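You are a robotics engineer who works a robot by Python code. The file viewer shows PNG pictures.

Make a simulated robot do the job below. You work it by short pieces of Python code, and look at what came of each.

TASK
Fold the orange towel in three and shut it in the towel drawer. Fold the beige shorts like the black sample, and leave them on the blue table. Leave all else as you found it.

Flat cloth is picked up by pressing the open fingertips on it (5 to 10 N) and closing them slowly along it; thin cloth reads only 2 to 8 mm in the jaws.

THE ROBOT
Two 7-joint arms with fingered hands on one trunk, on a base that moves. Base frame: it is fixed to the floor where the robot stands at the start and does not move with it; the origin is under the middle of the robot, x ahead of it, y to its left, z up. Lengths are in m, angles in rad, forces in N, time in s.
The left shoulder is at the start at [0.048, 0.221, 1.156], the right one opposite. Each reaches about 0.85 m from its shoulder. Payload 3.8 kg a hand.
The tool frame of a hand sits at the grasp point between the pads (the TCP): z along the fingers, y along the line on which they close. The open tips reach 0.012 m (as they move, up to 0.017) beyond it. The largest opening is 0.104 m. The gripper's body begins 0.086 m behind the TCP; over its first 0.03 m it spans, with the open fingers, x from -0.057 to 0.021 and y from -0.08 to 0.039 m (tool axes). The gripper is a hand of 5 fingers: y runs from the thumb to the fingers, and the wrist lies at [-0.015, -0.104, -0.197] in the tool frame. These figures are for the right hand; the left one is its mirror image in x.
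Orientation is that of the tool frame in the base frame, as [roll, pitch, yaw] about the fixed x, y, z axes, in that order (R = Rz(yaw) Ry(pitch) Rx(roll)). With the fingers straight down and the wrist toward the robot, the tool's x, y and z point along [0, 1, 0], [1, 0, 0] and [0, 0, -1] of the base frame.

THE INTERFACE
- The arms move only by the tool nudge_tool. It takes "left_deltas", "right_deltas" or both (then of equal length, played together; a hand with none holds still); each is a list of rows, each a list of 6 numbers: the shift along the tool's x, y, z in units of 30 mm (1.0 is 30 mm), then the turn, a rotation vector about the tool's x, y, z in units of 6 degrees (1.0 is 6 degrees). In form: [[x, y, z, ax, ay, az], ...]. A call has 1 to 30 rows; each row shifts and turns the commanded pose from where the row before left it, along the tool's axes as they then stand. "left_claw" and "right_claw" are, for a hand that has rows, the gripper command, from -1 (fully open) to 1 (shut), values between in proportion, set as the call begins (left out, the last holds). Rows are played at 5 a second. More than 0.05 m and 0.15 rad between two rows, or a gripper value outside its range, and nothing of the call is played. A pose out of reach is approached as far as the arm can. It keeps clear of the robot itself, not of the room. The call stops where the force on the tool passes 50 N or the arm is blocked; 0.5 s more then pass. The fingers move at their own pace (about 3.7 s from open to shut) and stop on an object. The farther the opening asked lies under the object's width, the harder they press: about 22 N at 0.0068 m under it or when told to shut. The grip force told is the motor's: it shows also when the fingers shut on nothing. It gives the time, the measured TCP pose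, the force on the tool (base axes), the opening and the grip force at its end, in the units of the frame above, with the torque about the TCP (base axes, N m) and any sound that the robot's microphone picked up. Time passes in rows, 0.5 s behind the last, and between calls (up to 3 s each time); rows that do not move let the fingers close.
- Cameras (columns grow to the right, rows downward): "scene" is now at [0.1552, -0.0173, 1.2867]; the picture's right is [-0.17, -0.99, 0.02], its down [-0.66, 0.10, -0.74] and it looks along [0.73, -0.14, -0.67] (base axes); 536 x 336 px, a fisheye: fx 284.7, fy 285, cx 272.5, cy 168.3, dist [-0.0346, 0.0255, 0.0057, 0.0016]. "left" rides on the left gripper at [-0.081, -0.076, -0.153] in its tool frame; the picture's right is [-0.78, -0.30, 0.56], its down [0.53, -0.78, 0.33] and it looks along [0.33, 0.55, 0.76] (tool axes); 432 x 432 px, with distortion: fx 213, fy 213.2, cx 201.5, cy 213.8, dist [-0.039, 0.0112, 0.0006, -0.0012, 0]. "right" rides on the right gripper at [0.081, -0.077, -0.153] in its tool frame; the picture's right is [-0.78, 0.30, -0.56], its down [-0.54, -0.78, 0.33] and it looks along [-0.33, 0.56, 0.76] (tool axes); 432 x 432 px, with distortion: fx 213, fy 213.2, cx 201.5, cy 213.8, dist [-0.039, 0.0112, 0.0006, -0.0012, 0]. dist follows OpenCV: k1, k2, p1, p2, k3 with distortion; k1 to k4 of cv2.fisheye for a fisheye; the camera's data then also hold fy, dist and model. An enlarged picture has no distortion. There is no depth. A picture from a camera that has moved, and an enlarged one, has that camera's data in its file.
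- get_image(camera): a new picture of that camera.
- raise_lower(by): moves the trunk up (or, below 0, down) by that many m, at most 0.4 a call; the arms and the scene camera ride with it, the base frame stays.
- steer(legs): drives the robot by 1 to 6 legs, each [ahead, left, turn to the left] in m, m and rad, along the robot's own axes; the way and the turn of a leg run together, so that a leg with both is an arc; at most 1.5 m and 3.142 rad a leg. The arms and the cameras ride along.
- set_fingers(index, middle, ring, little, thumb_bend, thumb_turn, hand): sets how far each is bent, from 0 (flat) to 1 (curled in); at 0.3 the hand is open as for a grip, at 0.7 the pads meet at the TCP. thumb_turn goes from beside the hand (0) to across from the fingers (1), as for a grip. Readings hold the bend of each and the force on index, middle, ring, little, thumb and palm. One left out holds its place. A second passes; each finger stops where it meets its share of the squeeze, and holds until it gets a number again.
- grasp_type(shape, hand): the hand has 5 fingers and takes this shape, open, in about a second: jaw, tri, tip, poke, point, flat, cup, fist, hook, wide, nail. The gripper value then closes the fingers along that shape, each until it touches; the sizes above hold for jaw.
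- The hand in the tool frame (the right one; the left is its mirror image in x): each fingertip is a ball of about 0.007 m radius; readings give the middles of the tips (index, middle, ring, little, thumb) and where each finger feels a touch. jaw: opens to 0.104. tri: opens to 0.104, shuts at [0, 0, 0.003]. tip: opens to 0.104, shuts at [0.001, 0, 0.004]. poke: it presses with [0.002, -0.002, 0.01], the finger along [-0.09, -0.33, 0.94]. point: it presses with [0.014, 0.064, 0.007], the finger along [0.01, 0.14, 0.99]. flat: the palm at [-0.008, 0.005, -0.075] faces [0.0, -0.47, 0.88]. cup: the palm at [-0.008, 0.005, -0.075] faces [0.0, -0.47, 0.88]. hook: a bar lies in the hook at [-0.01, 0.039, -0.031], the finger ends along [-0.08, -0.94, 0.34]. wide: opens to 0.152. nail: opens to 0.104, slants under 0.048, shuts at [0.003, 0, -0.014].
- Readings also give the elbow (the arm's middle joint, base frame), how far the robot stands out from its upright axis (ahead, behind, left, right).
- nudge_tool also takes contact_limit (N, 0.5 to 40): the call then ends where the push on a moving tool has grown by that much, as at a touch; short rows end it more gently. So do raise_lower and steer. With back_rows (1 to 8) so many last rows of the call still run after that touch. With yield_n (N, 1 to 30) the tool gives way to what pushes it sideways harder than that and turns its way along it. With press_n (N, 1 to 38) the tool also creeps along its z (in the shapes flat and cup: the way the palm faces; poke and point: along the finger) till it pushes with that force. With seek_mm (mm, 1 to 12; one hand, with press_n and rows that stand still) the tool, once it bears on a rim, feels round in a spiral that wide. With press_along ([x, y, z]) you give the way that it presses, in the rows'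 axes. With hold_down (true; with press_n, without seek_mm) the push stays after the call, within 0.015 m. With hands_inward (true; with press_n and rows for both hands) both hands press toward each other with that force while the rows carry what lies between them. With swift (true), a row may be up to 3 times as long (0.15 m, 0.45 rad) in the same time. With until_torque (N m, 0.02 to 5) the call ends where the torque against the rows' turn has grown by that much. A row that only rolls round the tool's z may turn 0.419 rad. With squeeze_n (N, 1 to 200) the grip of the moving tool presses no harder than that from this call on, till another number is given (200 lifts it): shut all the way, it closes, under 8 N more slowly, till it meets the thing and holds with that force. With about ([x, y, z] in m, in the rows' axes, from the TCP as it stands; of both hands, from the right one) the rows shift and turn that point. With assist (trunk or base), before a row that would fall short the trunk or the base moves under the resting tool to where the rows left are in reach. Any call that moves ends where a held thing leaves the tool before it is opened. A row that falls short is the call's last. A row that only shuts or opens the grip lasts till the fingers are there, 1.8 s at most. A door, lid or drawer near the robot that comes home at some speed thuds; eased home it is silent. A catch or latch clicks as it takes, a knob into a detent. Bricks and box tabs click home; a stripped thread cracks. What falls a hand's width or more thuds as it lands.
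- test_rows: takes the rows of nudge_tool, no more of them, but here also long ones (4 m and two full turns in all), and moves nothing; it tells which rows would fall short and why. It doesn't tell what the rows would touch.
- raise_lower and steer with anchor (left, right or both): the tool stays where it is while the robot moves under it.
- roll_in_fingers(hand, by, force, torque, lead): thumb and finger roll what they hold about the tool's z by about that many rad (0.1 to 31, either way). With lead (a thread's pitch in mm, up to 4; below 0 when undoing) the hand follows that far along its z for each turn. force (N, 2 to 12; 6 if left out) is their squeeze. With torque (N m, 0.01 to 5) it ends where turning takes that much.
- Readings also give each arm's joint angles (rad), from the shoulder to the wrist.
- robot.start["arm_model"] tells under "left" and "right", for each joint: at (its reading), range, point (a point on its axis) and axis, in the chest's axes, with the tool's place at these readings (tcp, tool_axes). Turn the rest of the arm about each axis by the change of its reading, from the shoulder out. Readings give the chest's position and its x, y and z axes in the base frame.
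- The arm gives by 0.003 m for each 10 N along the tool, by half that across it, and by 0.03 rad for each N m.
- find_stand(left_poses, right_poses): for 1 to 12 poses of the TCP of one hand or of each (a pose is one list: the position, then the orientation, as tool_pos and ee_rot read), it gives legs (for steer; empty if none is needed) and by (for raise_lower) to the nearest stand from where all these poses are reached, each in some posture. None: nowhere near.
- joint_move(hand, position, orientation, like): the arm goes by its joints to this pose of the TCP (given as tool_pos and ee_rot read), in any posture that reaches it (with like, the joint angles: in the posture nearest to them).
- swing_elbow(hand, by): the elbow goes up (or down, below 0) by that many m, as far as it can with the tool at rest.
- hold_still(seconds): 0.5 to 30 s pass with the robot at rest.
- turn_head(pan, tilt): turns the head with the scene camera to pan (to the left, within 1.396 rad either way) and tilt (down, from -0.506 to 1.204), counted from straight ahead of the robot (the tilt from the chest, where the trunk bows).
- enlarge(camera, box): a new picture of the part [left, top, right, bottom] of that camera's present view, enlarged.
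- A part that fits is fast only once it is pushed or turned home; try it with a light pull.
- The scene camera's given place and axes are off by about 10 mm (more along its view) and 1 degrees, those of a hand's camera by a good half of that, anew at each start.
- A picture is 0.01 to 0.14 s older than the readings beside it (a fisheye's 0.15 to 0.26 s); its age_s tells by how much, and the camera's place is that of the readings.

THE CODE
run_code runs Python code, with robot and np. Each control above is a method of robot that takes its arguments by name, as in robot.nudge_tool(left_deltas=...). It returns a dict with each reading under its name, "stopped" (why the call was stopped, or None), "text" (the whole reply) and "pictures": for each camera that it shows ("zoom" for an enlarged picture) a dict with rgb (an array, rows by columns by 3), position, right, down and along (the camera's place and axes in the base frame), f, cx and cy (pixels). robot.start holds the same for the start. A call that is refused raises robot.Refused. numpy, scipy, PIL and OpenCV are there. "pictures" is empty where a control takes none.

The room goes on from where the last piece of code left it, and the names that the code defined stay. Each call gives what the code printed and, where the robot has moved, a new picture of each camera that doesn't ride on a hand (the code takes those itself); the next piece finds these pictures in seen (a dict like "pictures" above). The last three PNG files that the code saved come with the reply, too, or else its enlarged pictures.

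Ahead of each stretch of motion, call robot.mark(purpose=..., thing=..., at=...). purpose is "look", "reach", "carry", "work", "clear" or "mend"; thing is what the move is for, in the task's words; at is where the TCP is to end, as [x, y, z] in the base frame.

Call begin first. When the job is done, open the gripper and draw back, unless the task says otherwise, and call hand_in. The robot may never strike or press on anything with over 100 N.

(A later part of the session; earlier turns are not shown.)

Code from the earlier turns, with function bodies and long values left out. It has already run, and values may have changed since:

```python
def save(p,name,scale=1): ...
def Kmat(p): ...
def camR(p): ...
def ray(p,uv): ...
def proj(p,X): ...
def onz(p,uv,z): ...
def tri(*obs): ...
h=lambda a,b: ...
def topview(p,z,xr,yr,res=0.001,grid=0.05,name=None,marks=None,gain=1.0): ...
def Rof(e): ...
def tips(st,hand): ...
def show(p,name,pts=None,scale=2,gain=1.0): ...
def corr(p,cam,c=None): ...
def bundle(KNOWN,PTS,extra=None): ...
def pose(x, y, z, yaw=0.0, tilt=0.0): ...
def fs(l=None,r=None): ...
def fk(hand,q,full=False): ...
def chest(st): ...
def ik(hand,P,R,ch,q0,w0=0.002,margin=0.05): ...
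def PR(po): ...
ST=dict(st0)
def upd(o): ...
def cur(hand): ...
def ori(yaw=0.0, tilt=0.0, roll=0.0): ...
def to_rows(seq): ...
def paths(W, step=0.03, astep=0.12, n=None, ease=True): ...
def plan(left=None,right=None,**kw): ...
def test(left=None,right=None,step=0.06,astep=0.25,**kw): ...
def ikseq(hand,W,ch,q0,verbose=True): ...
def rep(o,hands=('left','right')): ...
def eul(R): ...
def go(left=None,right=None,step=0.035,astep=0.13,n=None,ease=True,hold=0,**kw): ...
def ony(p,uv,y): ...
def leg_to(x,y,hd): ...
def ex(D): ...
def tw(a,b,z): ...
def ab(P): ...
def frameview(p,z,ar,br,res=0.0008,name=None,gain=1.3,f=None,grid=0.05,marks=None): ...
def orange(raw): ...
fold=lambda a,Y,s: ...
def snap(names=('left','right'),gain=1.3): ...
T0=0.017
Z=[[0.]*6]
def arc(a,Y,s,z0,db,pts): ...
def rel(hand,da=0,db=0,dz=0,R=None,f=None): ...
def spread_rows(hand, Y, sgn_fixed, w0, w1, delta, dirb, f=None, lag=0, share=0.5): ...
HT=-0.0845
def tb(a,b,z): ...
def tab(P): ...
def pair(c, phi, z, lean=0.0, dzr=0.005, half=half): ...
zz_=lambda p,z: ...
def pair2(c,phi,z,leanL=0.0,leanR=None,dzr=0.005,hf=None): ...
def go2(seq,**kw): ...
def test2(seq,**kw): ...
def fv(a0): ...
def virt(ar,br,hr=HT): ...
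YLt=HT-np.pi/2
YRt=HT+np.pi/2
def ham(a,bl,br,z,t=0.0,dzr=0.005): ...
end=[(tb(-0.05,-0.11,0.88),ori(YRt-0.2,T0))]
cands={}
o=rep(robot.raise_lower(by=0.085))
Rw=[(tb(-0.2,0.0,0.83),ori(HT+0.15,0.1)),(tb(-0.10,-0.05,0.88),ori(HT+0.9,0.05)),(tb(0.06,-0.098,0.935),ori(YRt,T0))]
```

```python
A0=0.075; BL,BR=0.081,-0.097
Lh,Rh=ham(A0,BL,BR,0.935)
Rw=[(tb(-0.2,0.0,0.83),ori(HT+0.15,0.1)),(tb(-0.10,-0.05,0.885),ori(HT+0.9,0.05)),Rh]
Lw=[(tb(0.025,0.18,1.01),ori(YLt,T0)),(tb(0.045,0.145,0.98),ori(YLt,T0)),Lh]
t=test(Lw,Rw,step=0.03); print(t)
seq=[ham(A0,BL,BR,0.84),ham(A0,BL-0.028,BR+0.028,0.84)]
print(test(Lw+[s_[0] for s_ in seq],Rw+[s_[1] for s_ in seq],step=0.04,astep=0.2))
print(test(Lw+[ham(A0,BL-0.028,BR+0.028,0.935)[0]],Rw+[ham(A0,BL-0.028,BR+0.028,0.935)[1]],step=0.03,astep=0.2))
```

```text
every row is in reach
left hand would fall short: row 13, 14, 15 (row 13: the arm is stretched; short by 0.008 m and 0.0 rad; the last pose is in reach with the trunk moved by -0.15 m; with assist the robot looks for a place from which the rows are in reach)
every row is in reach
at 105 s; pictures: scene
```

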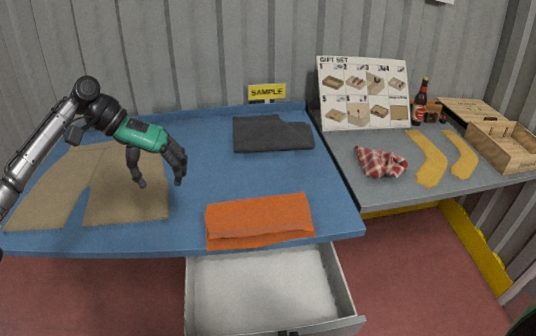

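```python
robot.mark(purpose='reach',thing='orange towel',at=[float(x) for x in tb(A0,BR,0.845)])
o=go(Lw,Rw,step=0.035,left_claw=-0.08,right_claw=-0.08)
o=rep(robot.raise_lower(by=-0.083))
print(o['chest position'],tab(cur('right')[0]),tab(cur('left')[0]))
P24=snap(gain=1.5)
zh5=robot.enlarge(camera='scene',box=[170,110,350,250])['pictures']['zoom']
frameview(corr(zh5,'scene'),0.828,(-0.05,0.2),(-0.2,0.2),res=0.0005,name='t1.png',f=tb,grid=0.02,gain=1.4,marks=list(tips(ST,'left'))+list(tips(ST,'right')));
```

```text
t 108.4 stopped: None
  left pos [0.808, -0.1979, 0.9358] rot [3.129, -0.005, -0.082] F [0.1, 0.1, 0.1] w 0.0559 grip 0.2 ff [0.0, 0.0, 0.0, 0.0, 0.0, 0.0]
  right pos [0.7934, -0.3753, 0.9417] rot [3.122, 0.005, 3.058] F [-0.2, -0.2, -0.2] w 0.0544 grip 0.1 ff [0.0, 0.0, 0.0, 0.1, 0.0, 0.0]
   > left joints allow a turn about the tool's z of [0.0, -2.793]
   > right joints allow a turn about the tool's z of [3.316, -0.175]
t 110.0 stopped: None
  left pos [0.8095, -0.1975, 0.8544] rot [3.128, -0.007, -0.078] F [0.0, 0.1, -0.1] w 0.0559 grip 0.0 ff [0.0, 0.0, 0.0, 0.1, 0.1, 0.1]
  right pos [0.7933, -0.3759, 0.86] rot [3.122, 0.002, 3.054] F [-0.2, 0.2, -0.4] w 0.0544 grip 0.0 ff [0.0, 0.0, 0.0, 0.0, 0.0, 0.0]
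[0.2156, -0.1706, 1.1626] [ 0.0748 -0.0979] [0.0759 0.0812]
at 110 s; pictures: scene, left.png, right.png, t1.png
```

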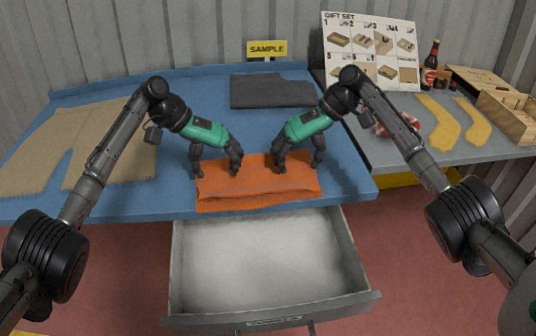

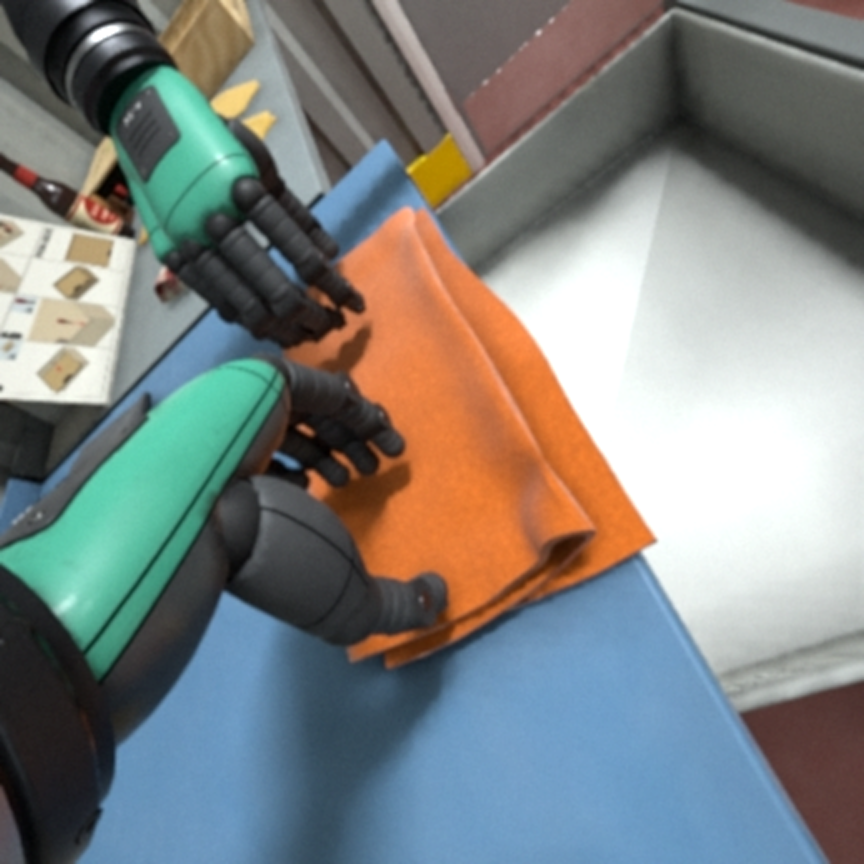

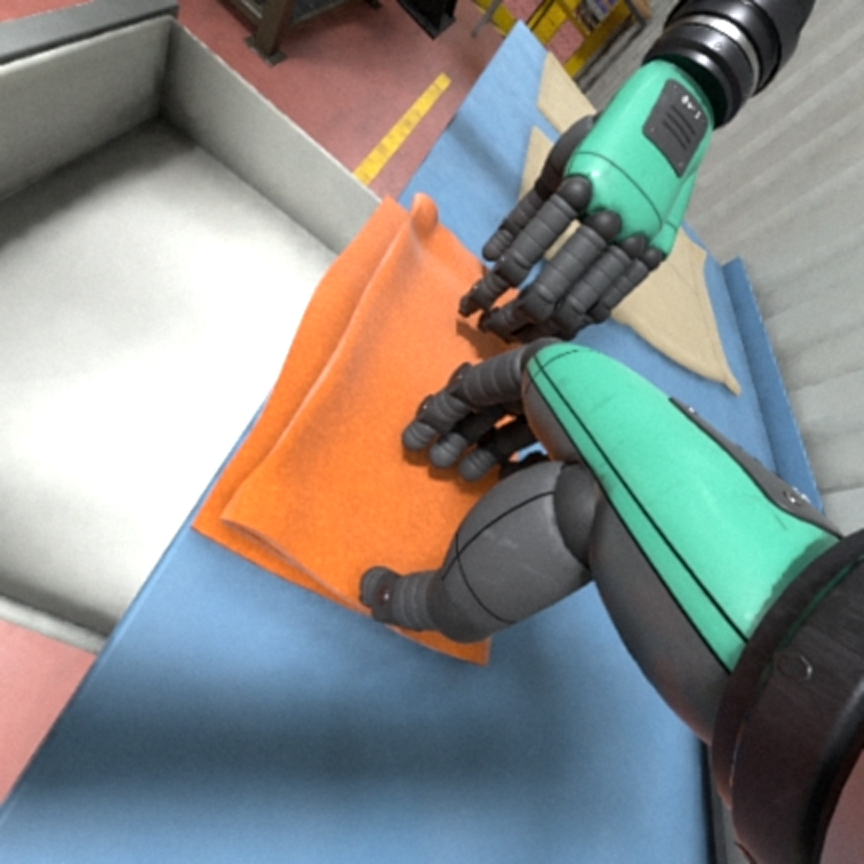

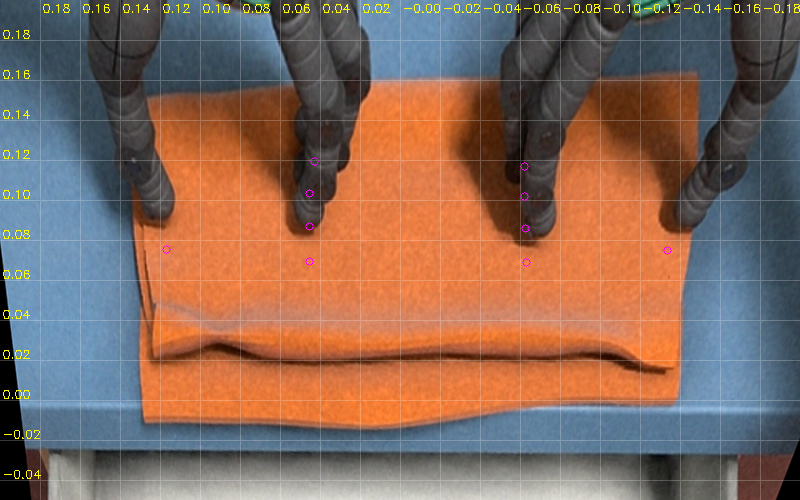

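```python
robot.mark(purpose='work',thing='orange towel',at=[float(x) for x in tb(A0,BR+0.03,0.843)])
Lh,Rh=ham(A0+0.002,BL,BR+0.002,0.842)
o=go([Lh],[Rh],n=2,ease=False,hold=6,press_n=7)
print(tips(ST,'left')[:,2],tips(ST,'right')[:,2],o['left_wrist_torque'],o['right_wrist_torque'])
lr=[[0,0.0028/0.03,0,0,0,0]]*10+Z*2
print(robot.test_rows(left_deltas=lr,right_deltas=lr)['text'][:100])
o=rep(robot.nudge_tool(left_deltas=lr,right_deltas=lr,left_claw=1,right_claw=1,press_n=7))
print(tab(tips(ST,'left')),tab(tips(ST,'right')),tips(ST,'left')[:,2],tips(ST,'right')[:,2])
P25=snap(gain=1.5)
zh5=robot.enlarge(camera='scene',box=[190,115,330,235])['pictures']['zoom']; show(zh5,'a.png',gain=1.4)
```

```text
t 111.9 stopped: None
  left pos [0.809, -0.1984, 0.8362] rot [3.128, -0.002, -0.089] F [-0.3, 0.6, 7.9] w 0.0565 grip 0.1 ff [0.0, 0.1, 0.0, 0.0, 0.1, 0.0]
  right pos [0.7953, -0.3731, 0.8435] rot [3.126, 0.004, 3.056] F [-0.3, -2.1, 7.1] w 0.0575 grip 0.1 ff [0.0, 0.1, 0.0, 0.0, 0.0, 0.1]
   > left_mean force [0.08, 0.41, 6.84]
   > right_mean force [-0.65, -1.87, 7.48]
   > left joints allow a turn about the tool's z of [0.175, -2.967]
   > right joints allow a turn about the tool's z of [3.491, -0.349]
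[0.8318 0.8323 0.837  0.8499 0.8332] [0.8392 0.8399 0.8438 0.857  0.8394] [0.03, 0.0, -0.02] [0.02, 0.01, 0.01]
every row is in reach
left fingertips at the last pose, as now bent (base frame): [[0.798, -0.261, 0
t 114.8 stopped: None
  left pos [0.8072, -0.2271, 0.8373] rot [3.128, -0.002, -0.091] F [-0.2, -0.3, 8.6] w 0.0027 grip 22.2 ff [0.0, 0.0, 0.0, 0.0, 0.0, 0.0]
  right pos [0.7983, -0.3448, 0.8437] rot [3.126, 0.004, 3.056] F [0.5, -0.7, 5.8] w 0.0063 grip 21.9 ff [0.1, 0.0, 0.0, 0.1, 0.0, 0.1]
   > left_mean force [-0.36, -1.06, 7.81]
   > right_mean force [0.6, 0.34, 6.78]
   > left joints allow a turn about the tool's z of [0.175, -2.793]
   > right joints allow a turn about the tool's z of [3.491, -0.349]
[[0.0694 0.0497]
 [0.0871 0.0472]
 [0.1045 0.0493]
 [0.1194 0.0497]
 [0.0763 0.0737]] [[ 0.0704 -0.0659]
 [ 0.088  -0.0648]
 [ 0.1056 -0.0656]
 [ 0.1193 -0.0651]
 [ 0.0765 -0.0873]] [0.8334 0.8325 0.8366 0.8485 0.8337] [0.84   0.8425 0.843  0.857  0.8416]
at 115 s; pictures: scene, left.png, right.png, a.png
```

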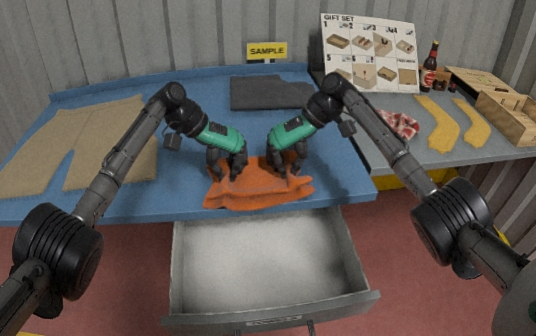

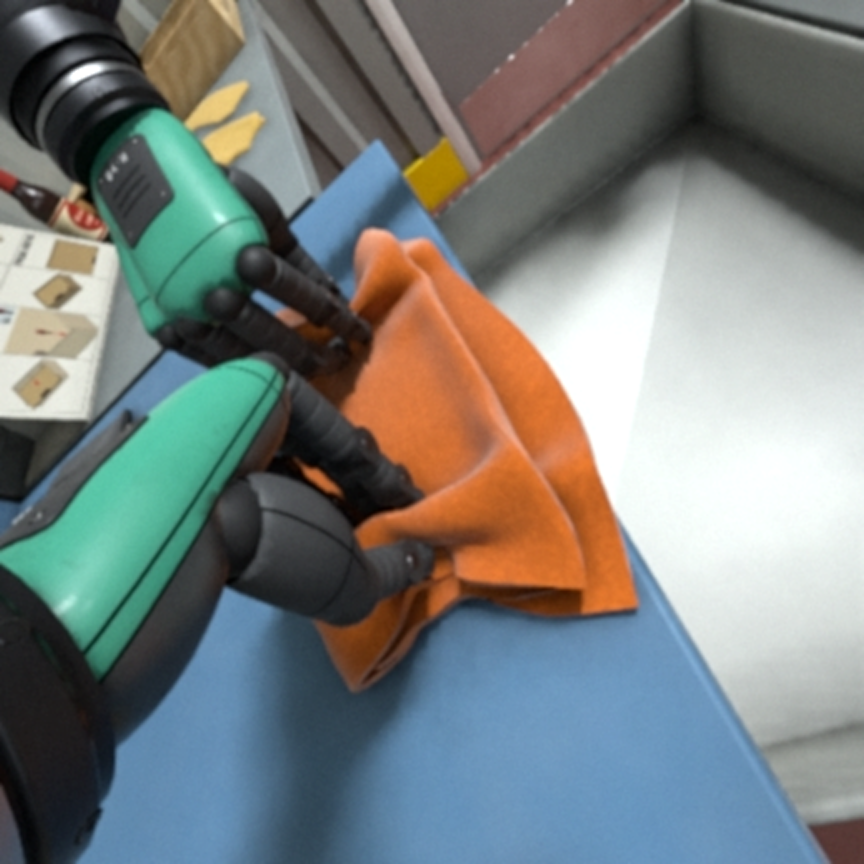

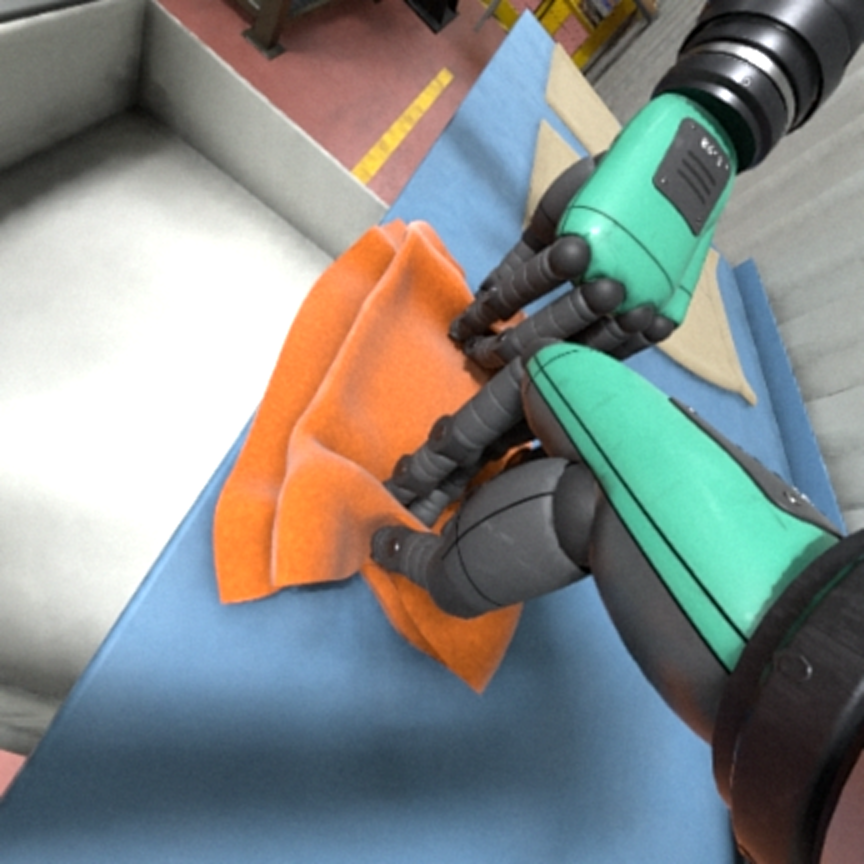

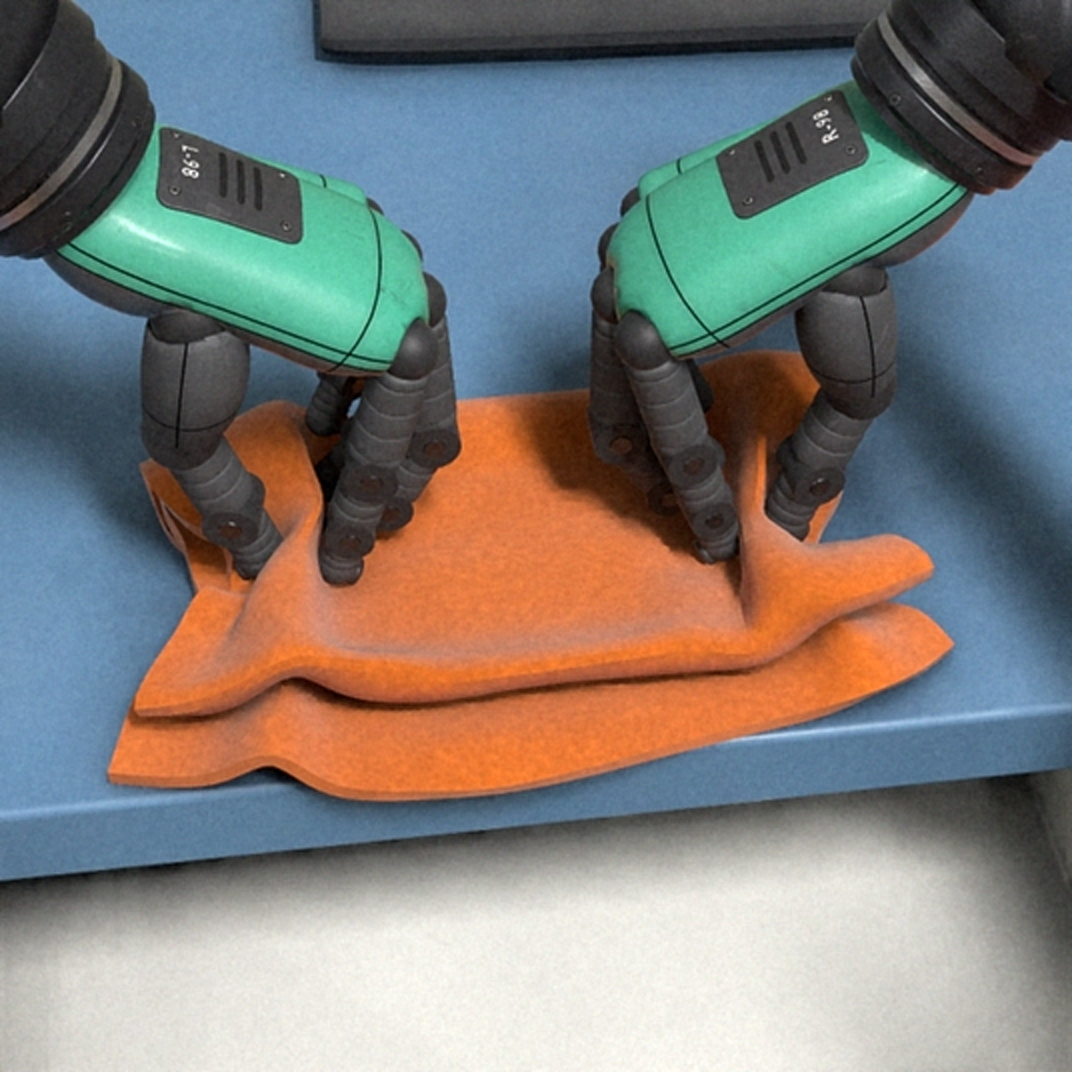

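```python
robot.mark(purpose='carry',thing='orange towel',at=[float(x) for x in tb(-0.11,-0.06,0.73)])
o=go([rel('left',da=-0.008,dz=0.045,f=tb)],[rel('right',da=-0.008,dz=0.045,f=tb)],step=0.015)
P26=snap(gain=1.5)
zh5=robot.enlarge(camera='scene',box=[190,105,330,235])['pictures']['zoom']; show(zh5,'a.png',gain=1.4)
```

```text
t 116.9 stopped: None
  left pos [0.7994, -0.2256, 0.878] rot [3.126, 0.003, -0.089] F [-0.1, -0.9, -0.1] w 0.0 grip 22.0 ff [0.0, 0.0, 0.0, 0.0, 0.1, 0.0]
  right pos [0.7902, -0.3444, 0.885] rot [3.128, 0.0, 3.054] F [0.1, 0.8, -0.8] w 0.0 grip 22.0 ff [0.0, 0.0, 0.0, 0.0, 0.0, 0.0]
   > left joints allow a turn about the tool's z of [0.349, -2.967]
   > right joints allow a turn about the tool's z of [3.142, -0.524]
at 117 s; pictures: scene, left.png, right.png, a.png
```

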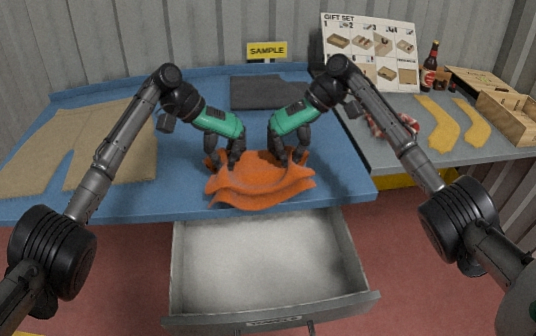

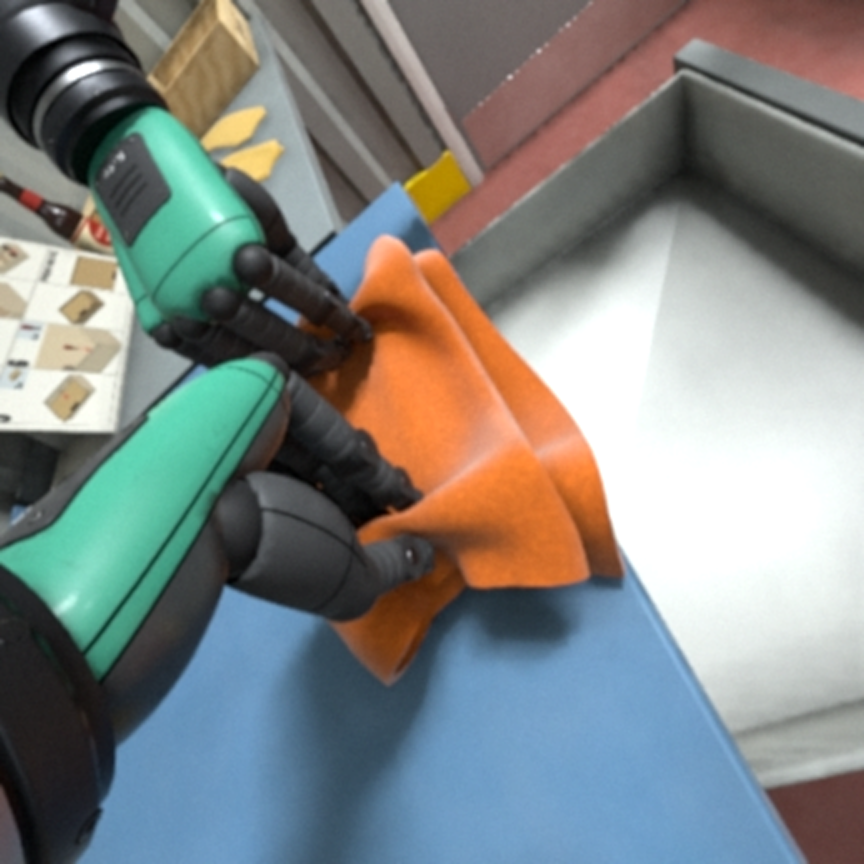

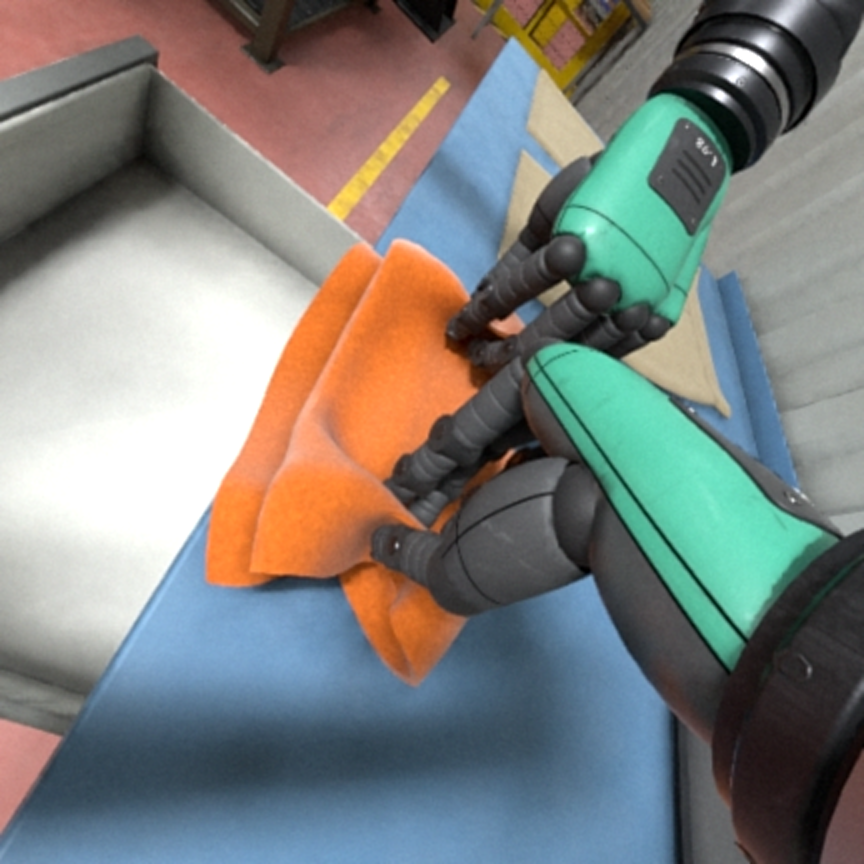

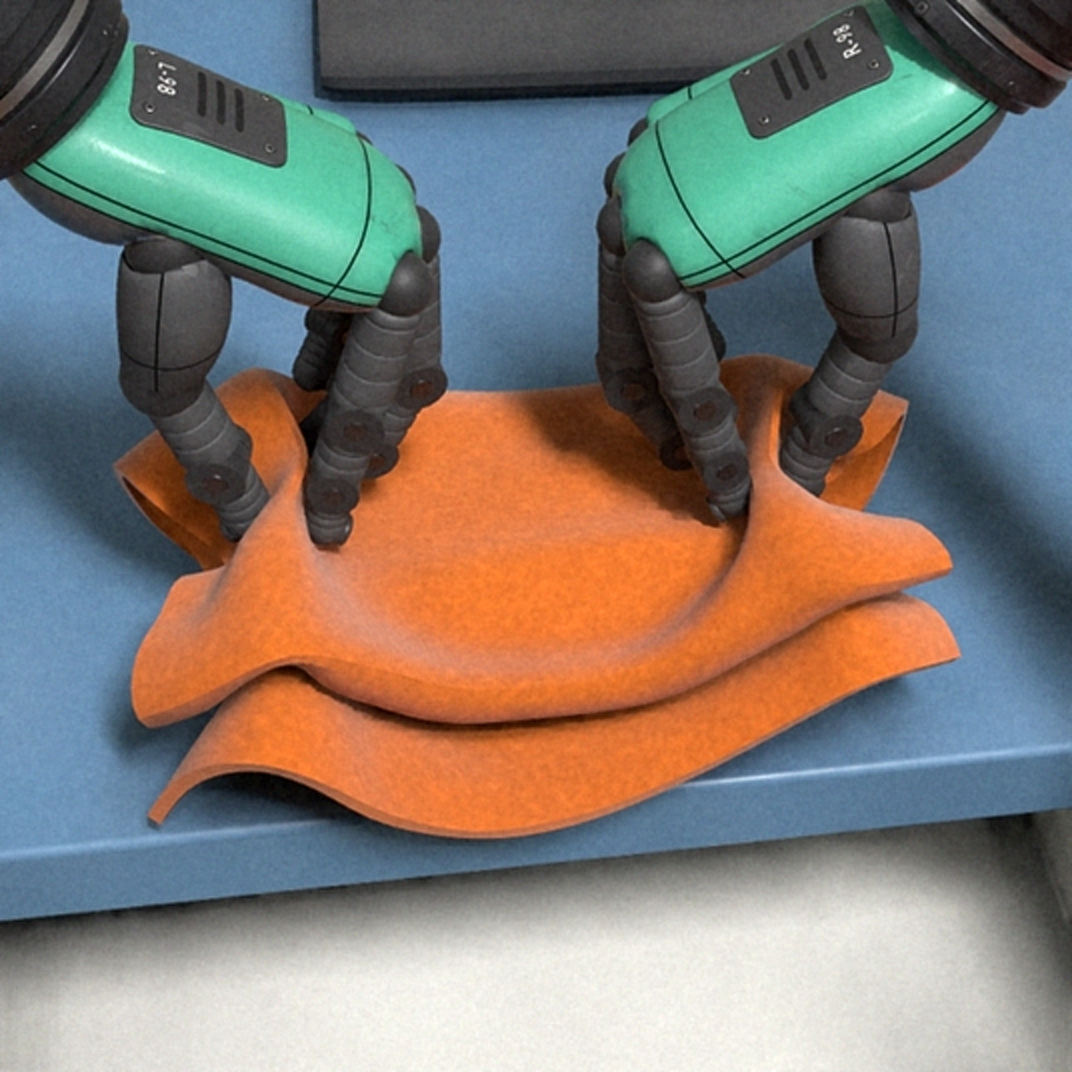

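```python
bl,br=tab(cur('left')[0])[1],tab(cur('right')[0])[1]; print(bl,br)
sh=-(bl+br)/2
seq=[ham(-0.02,bl+sh*0.5,br+sh*0.5,0.885,dzr=0.007),ham(-0.105,bl+sh,br+sh,0.865,dzr=0.007),ham(-0.125,bl+sh,br+sh,0.79,dzr=0.007),ham(-0.10,bl+sh,br+sh,0.74,dzr=0.007)]
t=test2(seq,step=0.02); print(t)
if t.startswith('every'):
    o=go2(seq,step=0.02)
    P27=snap(gain=1.3)
    zh5=robot.enlarge(camera='scene',box=[180,170,350,320])['pictures']['zoom']; show(zh5,'a.png',gain=1.3)
```

```text
0.05234496690586207 -0.06680762974261018
every row is in reach
t 120.9 stopped: None
  left pos [0.6323, -0.2039, 0.7399] rot [3.126, 0.005, -0.089] F [-0.2, -0.8, 0.1] w 0.0 grip 21.5 ff [0.1, 0.1, 0.1, 0.0, 0.0, 0.0]
  right pos [0.6213, -0.3224, 0.7462] rot [3.123, -0.005, 3.063] F [0.1, 0.6, -0.2] w 0.0 grip 22.5 ff [0.1, 0.1, 0.0, 0.0, 0.0, 0.1]
   > left joints allow a turn about the tool's z of [2.443, -1.92]
   > right joints allow a turn about the tool's z of [2.094, -2.443]
at 121 s; pictures: scene, left.png, right.png, a.png
```

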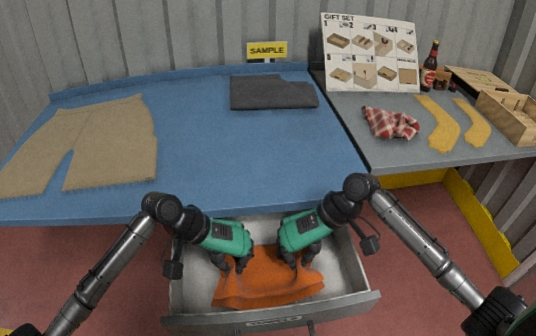

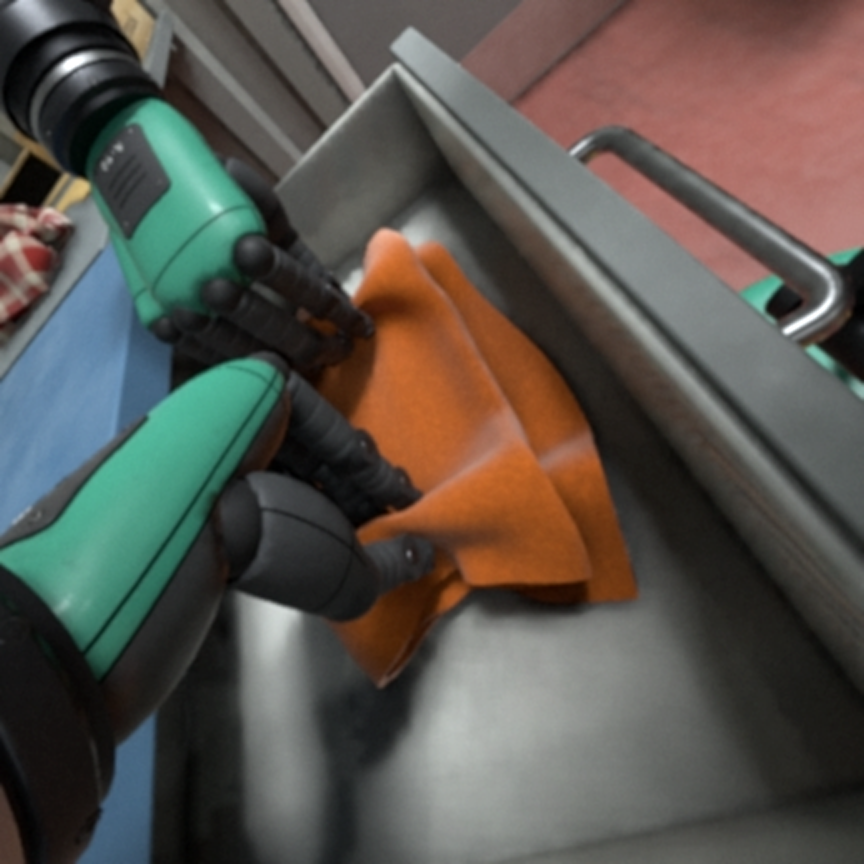

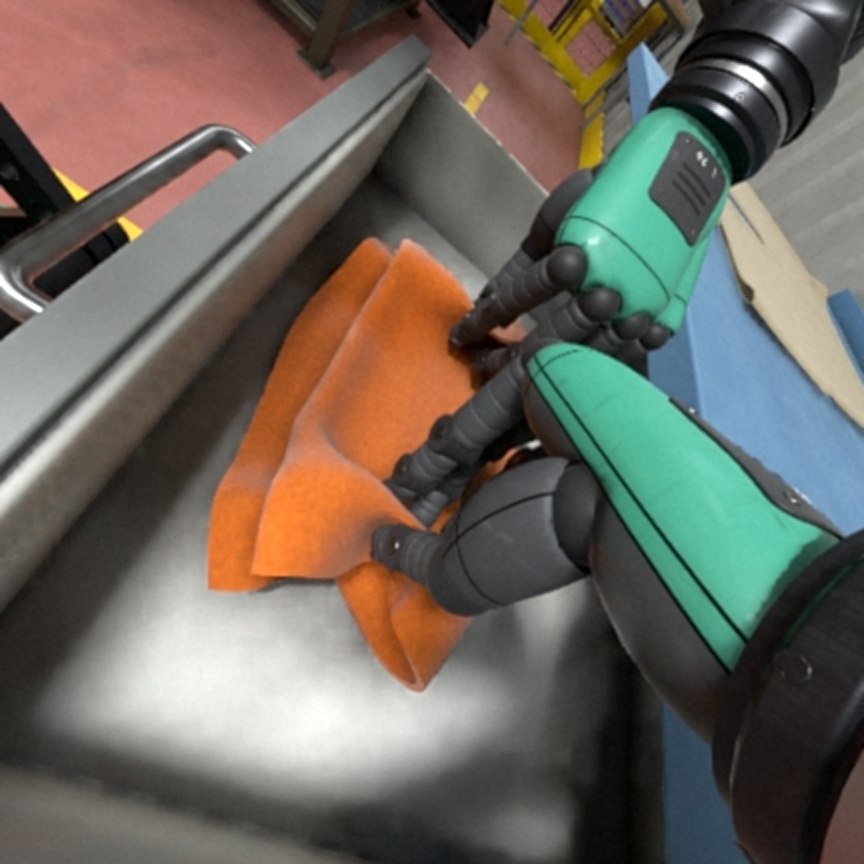

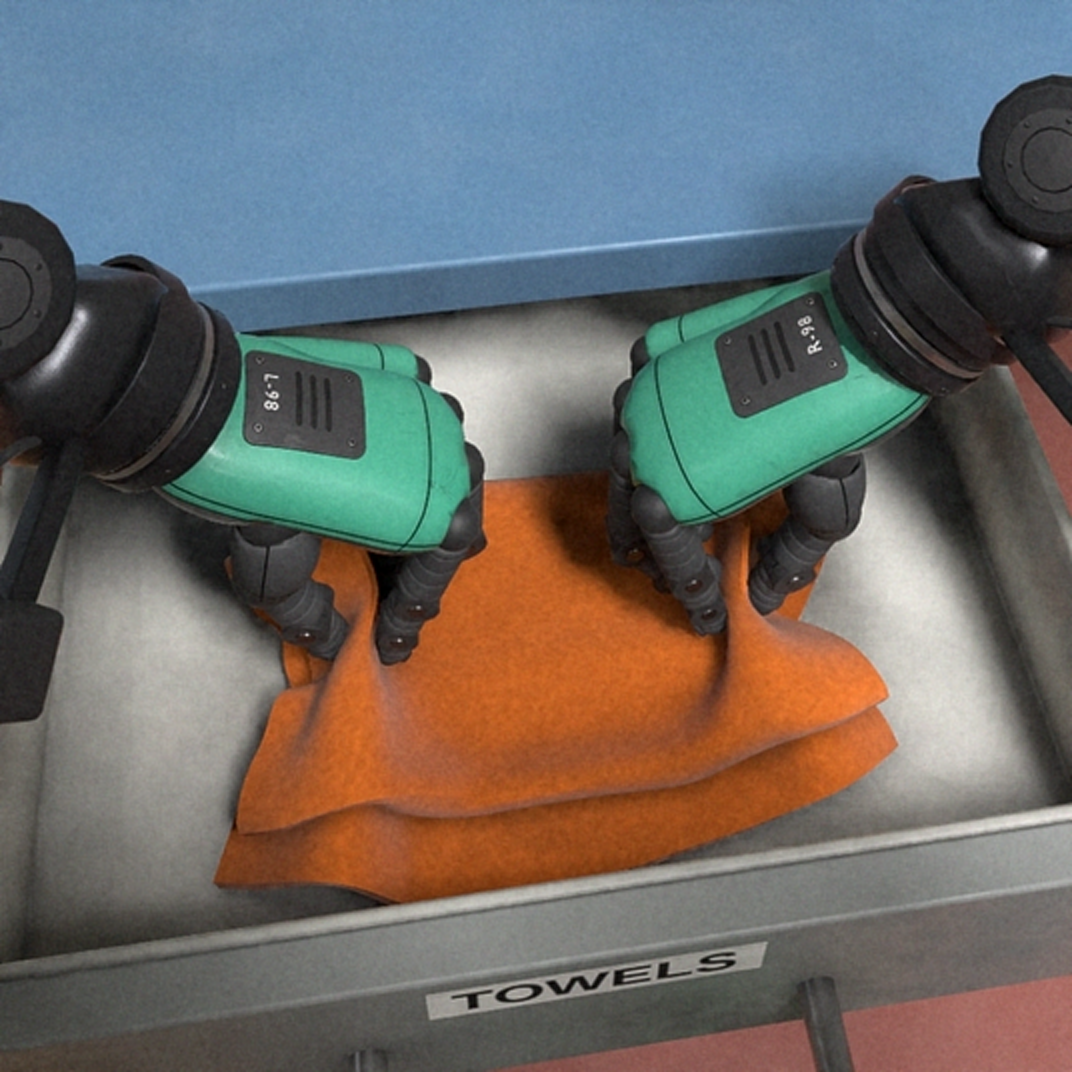

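```python
bl,br=tab(cur('left')[0])[1],tab(cur('right')[0])[1]
Lh,Rh=ham(-0.098,bl,br,0.731,t=0.04,dzr=0.007)
o=go([Lh],[Rh],n=1,hold=5,press_n=4)
print(tips(ST,'left')[:,2],tips(ST,'right')[:,2])
Lw=[rel('left',db=0.027,R=ori(YLt,T0+0.03),f=tb)]; Rw=[rel('right',db=-0.027,R=ori(YRt,T0+0.03),f=tb)]
o=go(Lw,Rw,n=10,ease=False,hold=1,left_claw=-0.08,right_claw=-0.08,press_n=4)
print(tab(tips(ST,'left')),tab(tips(ST,'right')),o['left_wrist_torque'],o['right_wrist_torque'])
P28=snap(gain=1.3)
zh5=robot.enlarge(camera='scene',box=[180,170,350,320])['pictures']['zoom']; show(zh5,'a.png',gain=1.3)
```

```text
t 122.3 stopped: None
  left pos [0.6342, -0.2042, 0.7278] rot [3.086, -0.003, -0.085] F [-0.1, -0.2, 3.1] w 0.0 grip 21.5 ff [0.1, 0.1, 0.1, 0.1, 0.0, 0.0]
  right pos [0.6244, -0.3233, 0.7337] rot [3.089, 0.001, 3.056] F [0.1, 0.2, 1.4] w 0.0 grip 21.5 ff [0.0, 0.0, 0.1, 0.1, 0.1, 0.0]
   > left_mean force [-0.16, -0.35, 2.27]
   > right_mean force [0.33, 0.38, 0.8]
   > left joints allow a turn about the tool's z of [2.443, -1.745]
   > right joints allow a turn about the tool's z of [1.92, -2.443]
[0.7237 0.7233 0.7265 0.7391 0.7234] [0.7289 0.7294 0.7321 0.7469 0.7296]
t 125.0 stopped: None
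  left pos [0.6367, -0.1771, 0.7262] rot [3.086, -0.002, -0.085] F [0.2, -0.7, 0.7] w 0.0252 grip 0.8 ff [0.0, 0.0, 0.0, 0.1, 0.0, 0.1]
  right pos [0.6223, -0.3498, 0.7281] rot [3.087, 0.002, 3.054] F [0.6, 1.0, 2.8] w 0.0567 grip 0.2 ff [0.0, 0.0, 0.0, 0.0, 0.0, 0.0]
   > left joints allow a turn about the tool's z of [2.443, -1.92]
   > right joints allow a turn about the tool's z of [2.094, -2.443]
[[-0.1033  0.0675]
 [-0.0875  0.0667]
 [-0.0712  0.0734]
 [-0.0541  0.0715]
 [-0.0984  0.1069]] [[-0.1036 -0.0501]
 [-0.0865 -0.0499]
 [-0.0716 -0.051 ]
 [-0.0557 -0.0488]
 [-0.0983 -0.1206]] [0.0, 0.01, -0.02] [0.05, 0.05, 0.02]
at 125 s; pictures: scene, left.png, right.png, a.png
```

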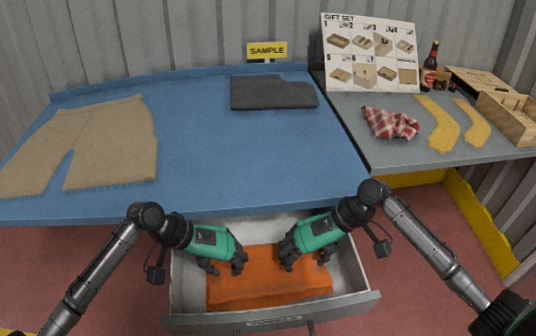

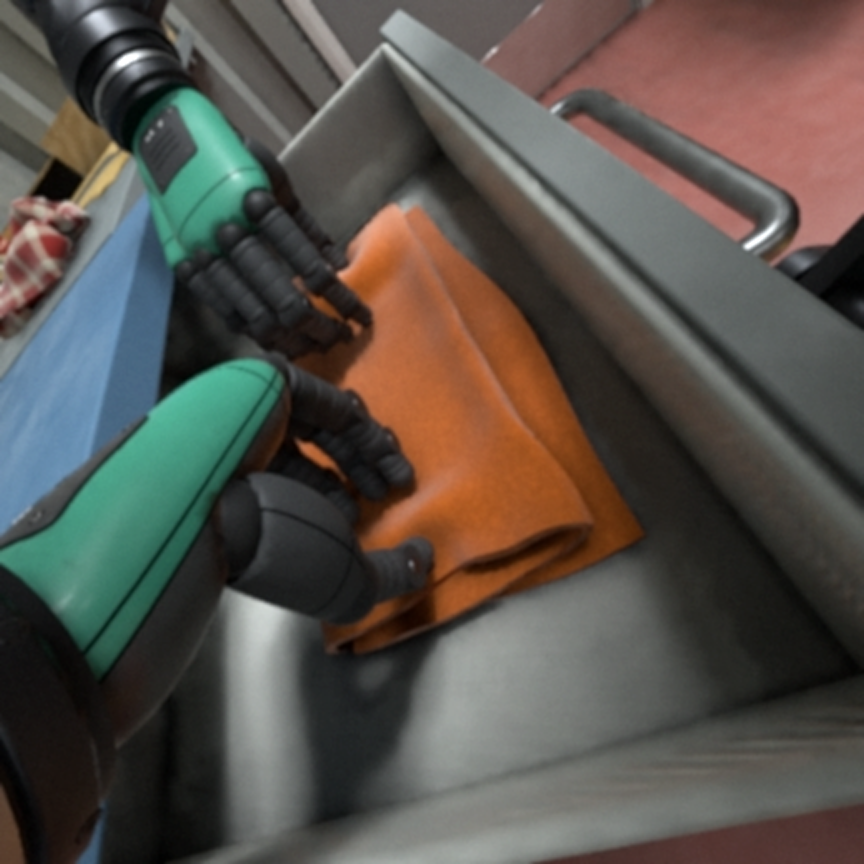

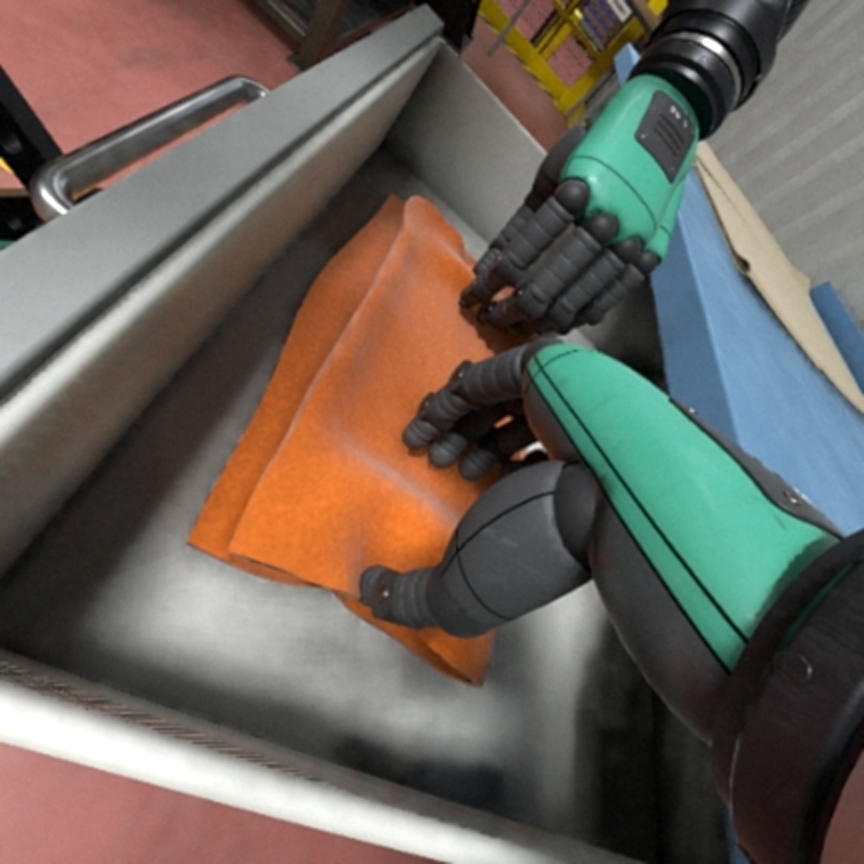

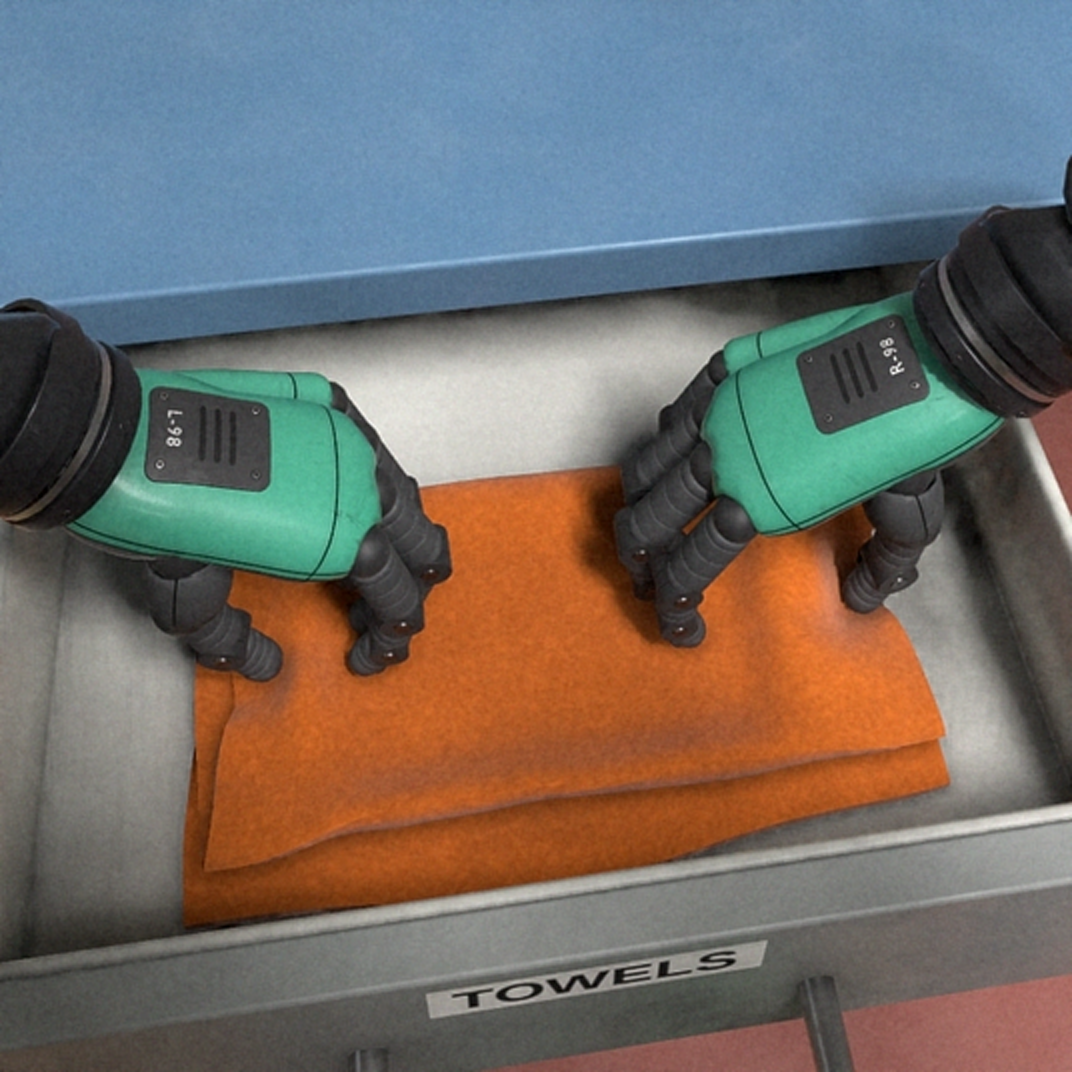

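```python
Lw=[rel('left',dz=0.03,f=tb),rel('left',dz=0.11,db=0.01,f=tb),(tb(-0.08,0.24,0.93),ori(YLt,T0))]
Rw=[rel('right',dz=0.03,f=tb),rel('right',dz=0.11,db=-0.005,f=tb),(tb(-0.17,-0.16,0.86),ori(YRt-0.3,T0))]
t=test(Lw,Rw,step=0.03); print(t)
if t.startswith('every'):
    robot.mark(purpose='clear',thing='orange towel',at=[float(x) for x in Rw[-1][0]])
    o=go(Lw,Rw,step=0.03)
    P29=snap(gain=1.3)
    zh6=robot.enlarge(camera='scene',box=[180,190,350,336])['pictures']['zoom']
    frameview(corr(zh6,'scene'),0.716,(-0.26,0.04),(-0.2,0.2),res=0.0005,name='t1.png',f=tb,grid=0.02,gain=1.3)
```

```text
every row is in reach
t 127.7 stopped: None
  left pos [0.6671, -0.0271, 0.9305] rot [3.126, -0.002, -0.084] F [0.2, -0.2, 0.0] w 0.0567 grip 0.0 ff [0.0, 0.0, 0.0, 0.0, 0.0, 0.1]
  right pos [0.5448, -0.4172, 0.859] rot [3.121, 0.005, 2.761] F [0.1, 0.0, -0.1] w 0.0565 grip 0.0 ff [0.0, 0.0, 0.1, 0.1, 0.0, 0.0]
   > left joints allow a turn about the tool's z of [2.443, -3.316]
   > right joints allow a turn about the tool's z of [0.698, -2.967]
at 128 s; pictures: scene, left.png, right.png, t1.png
```

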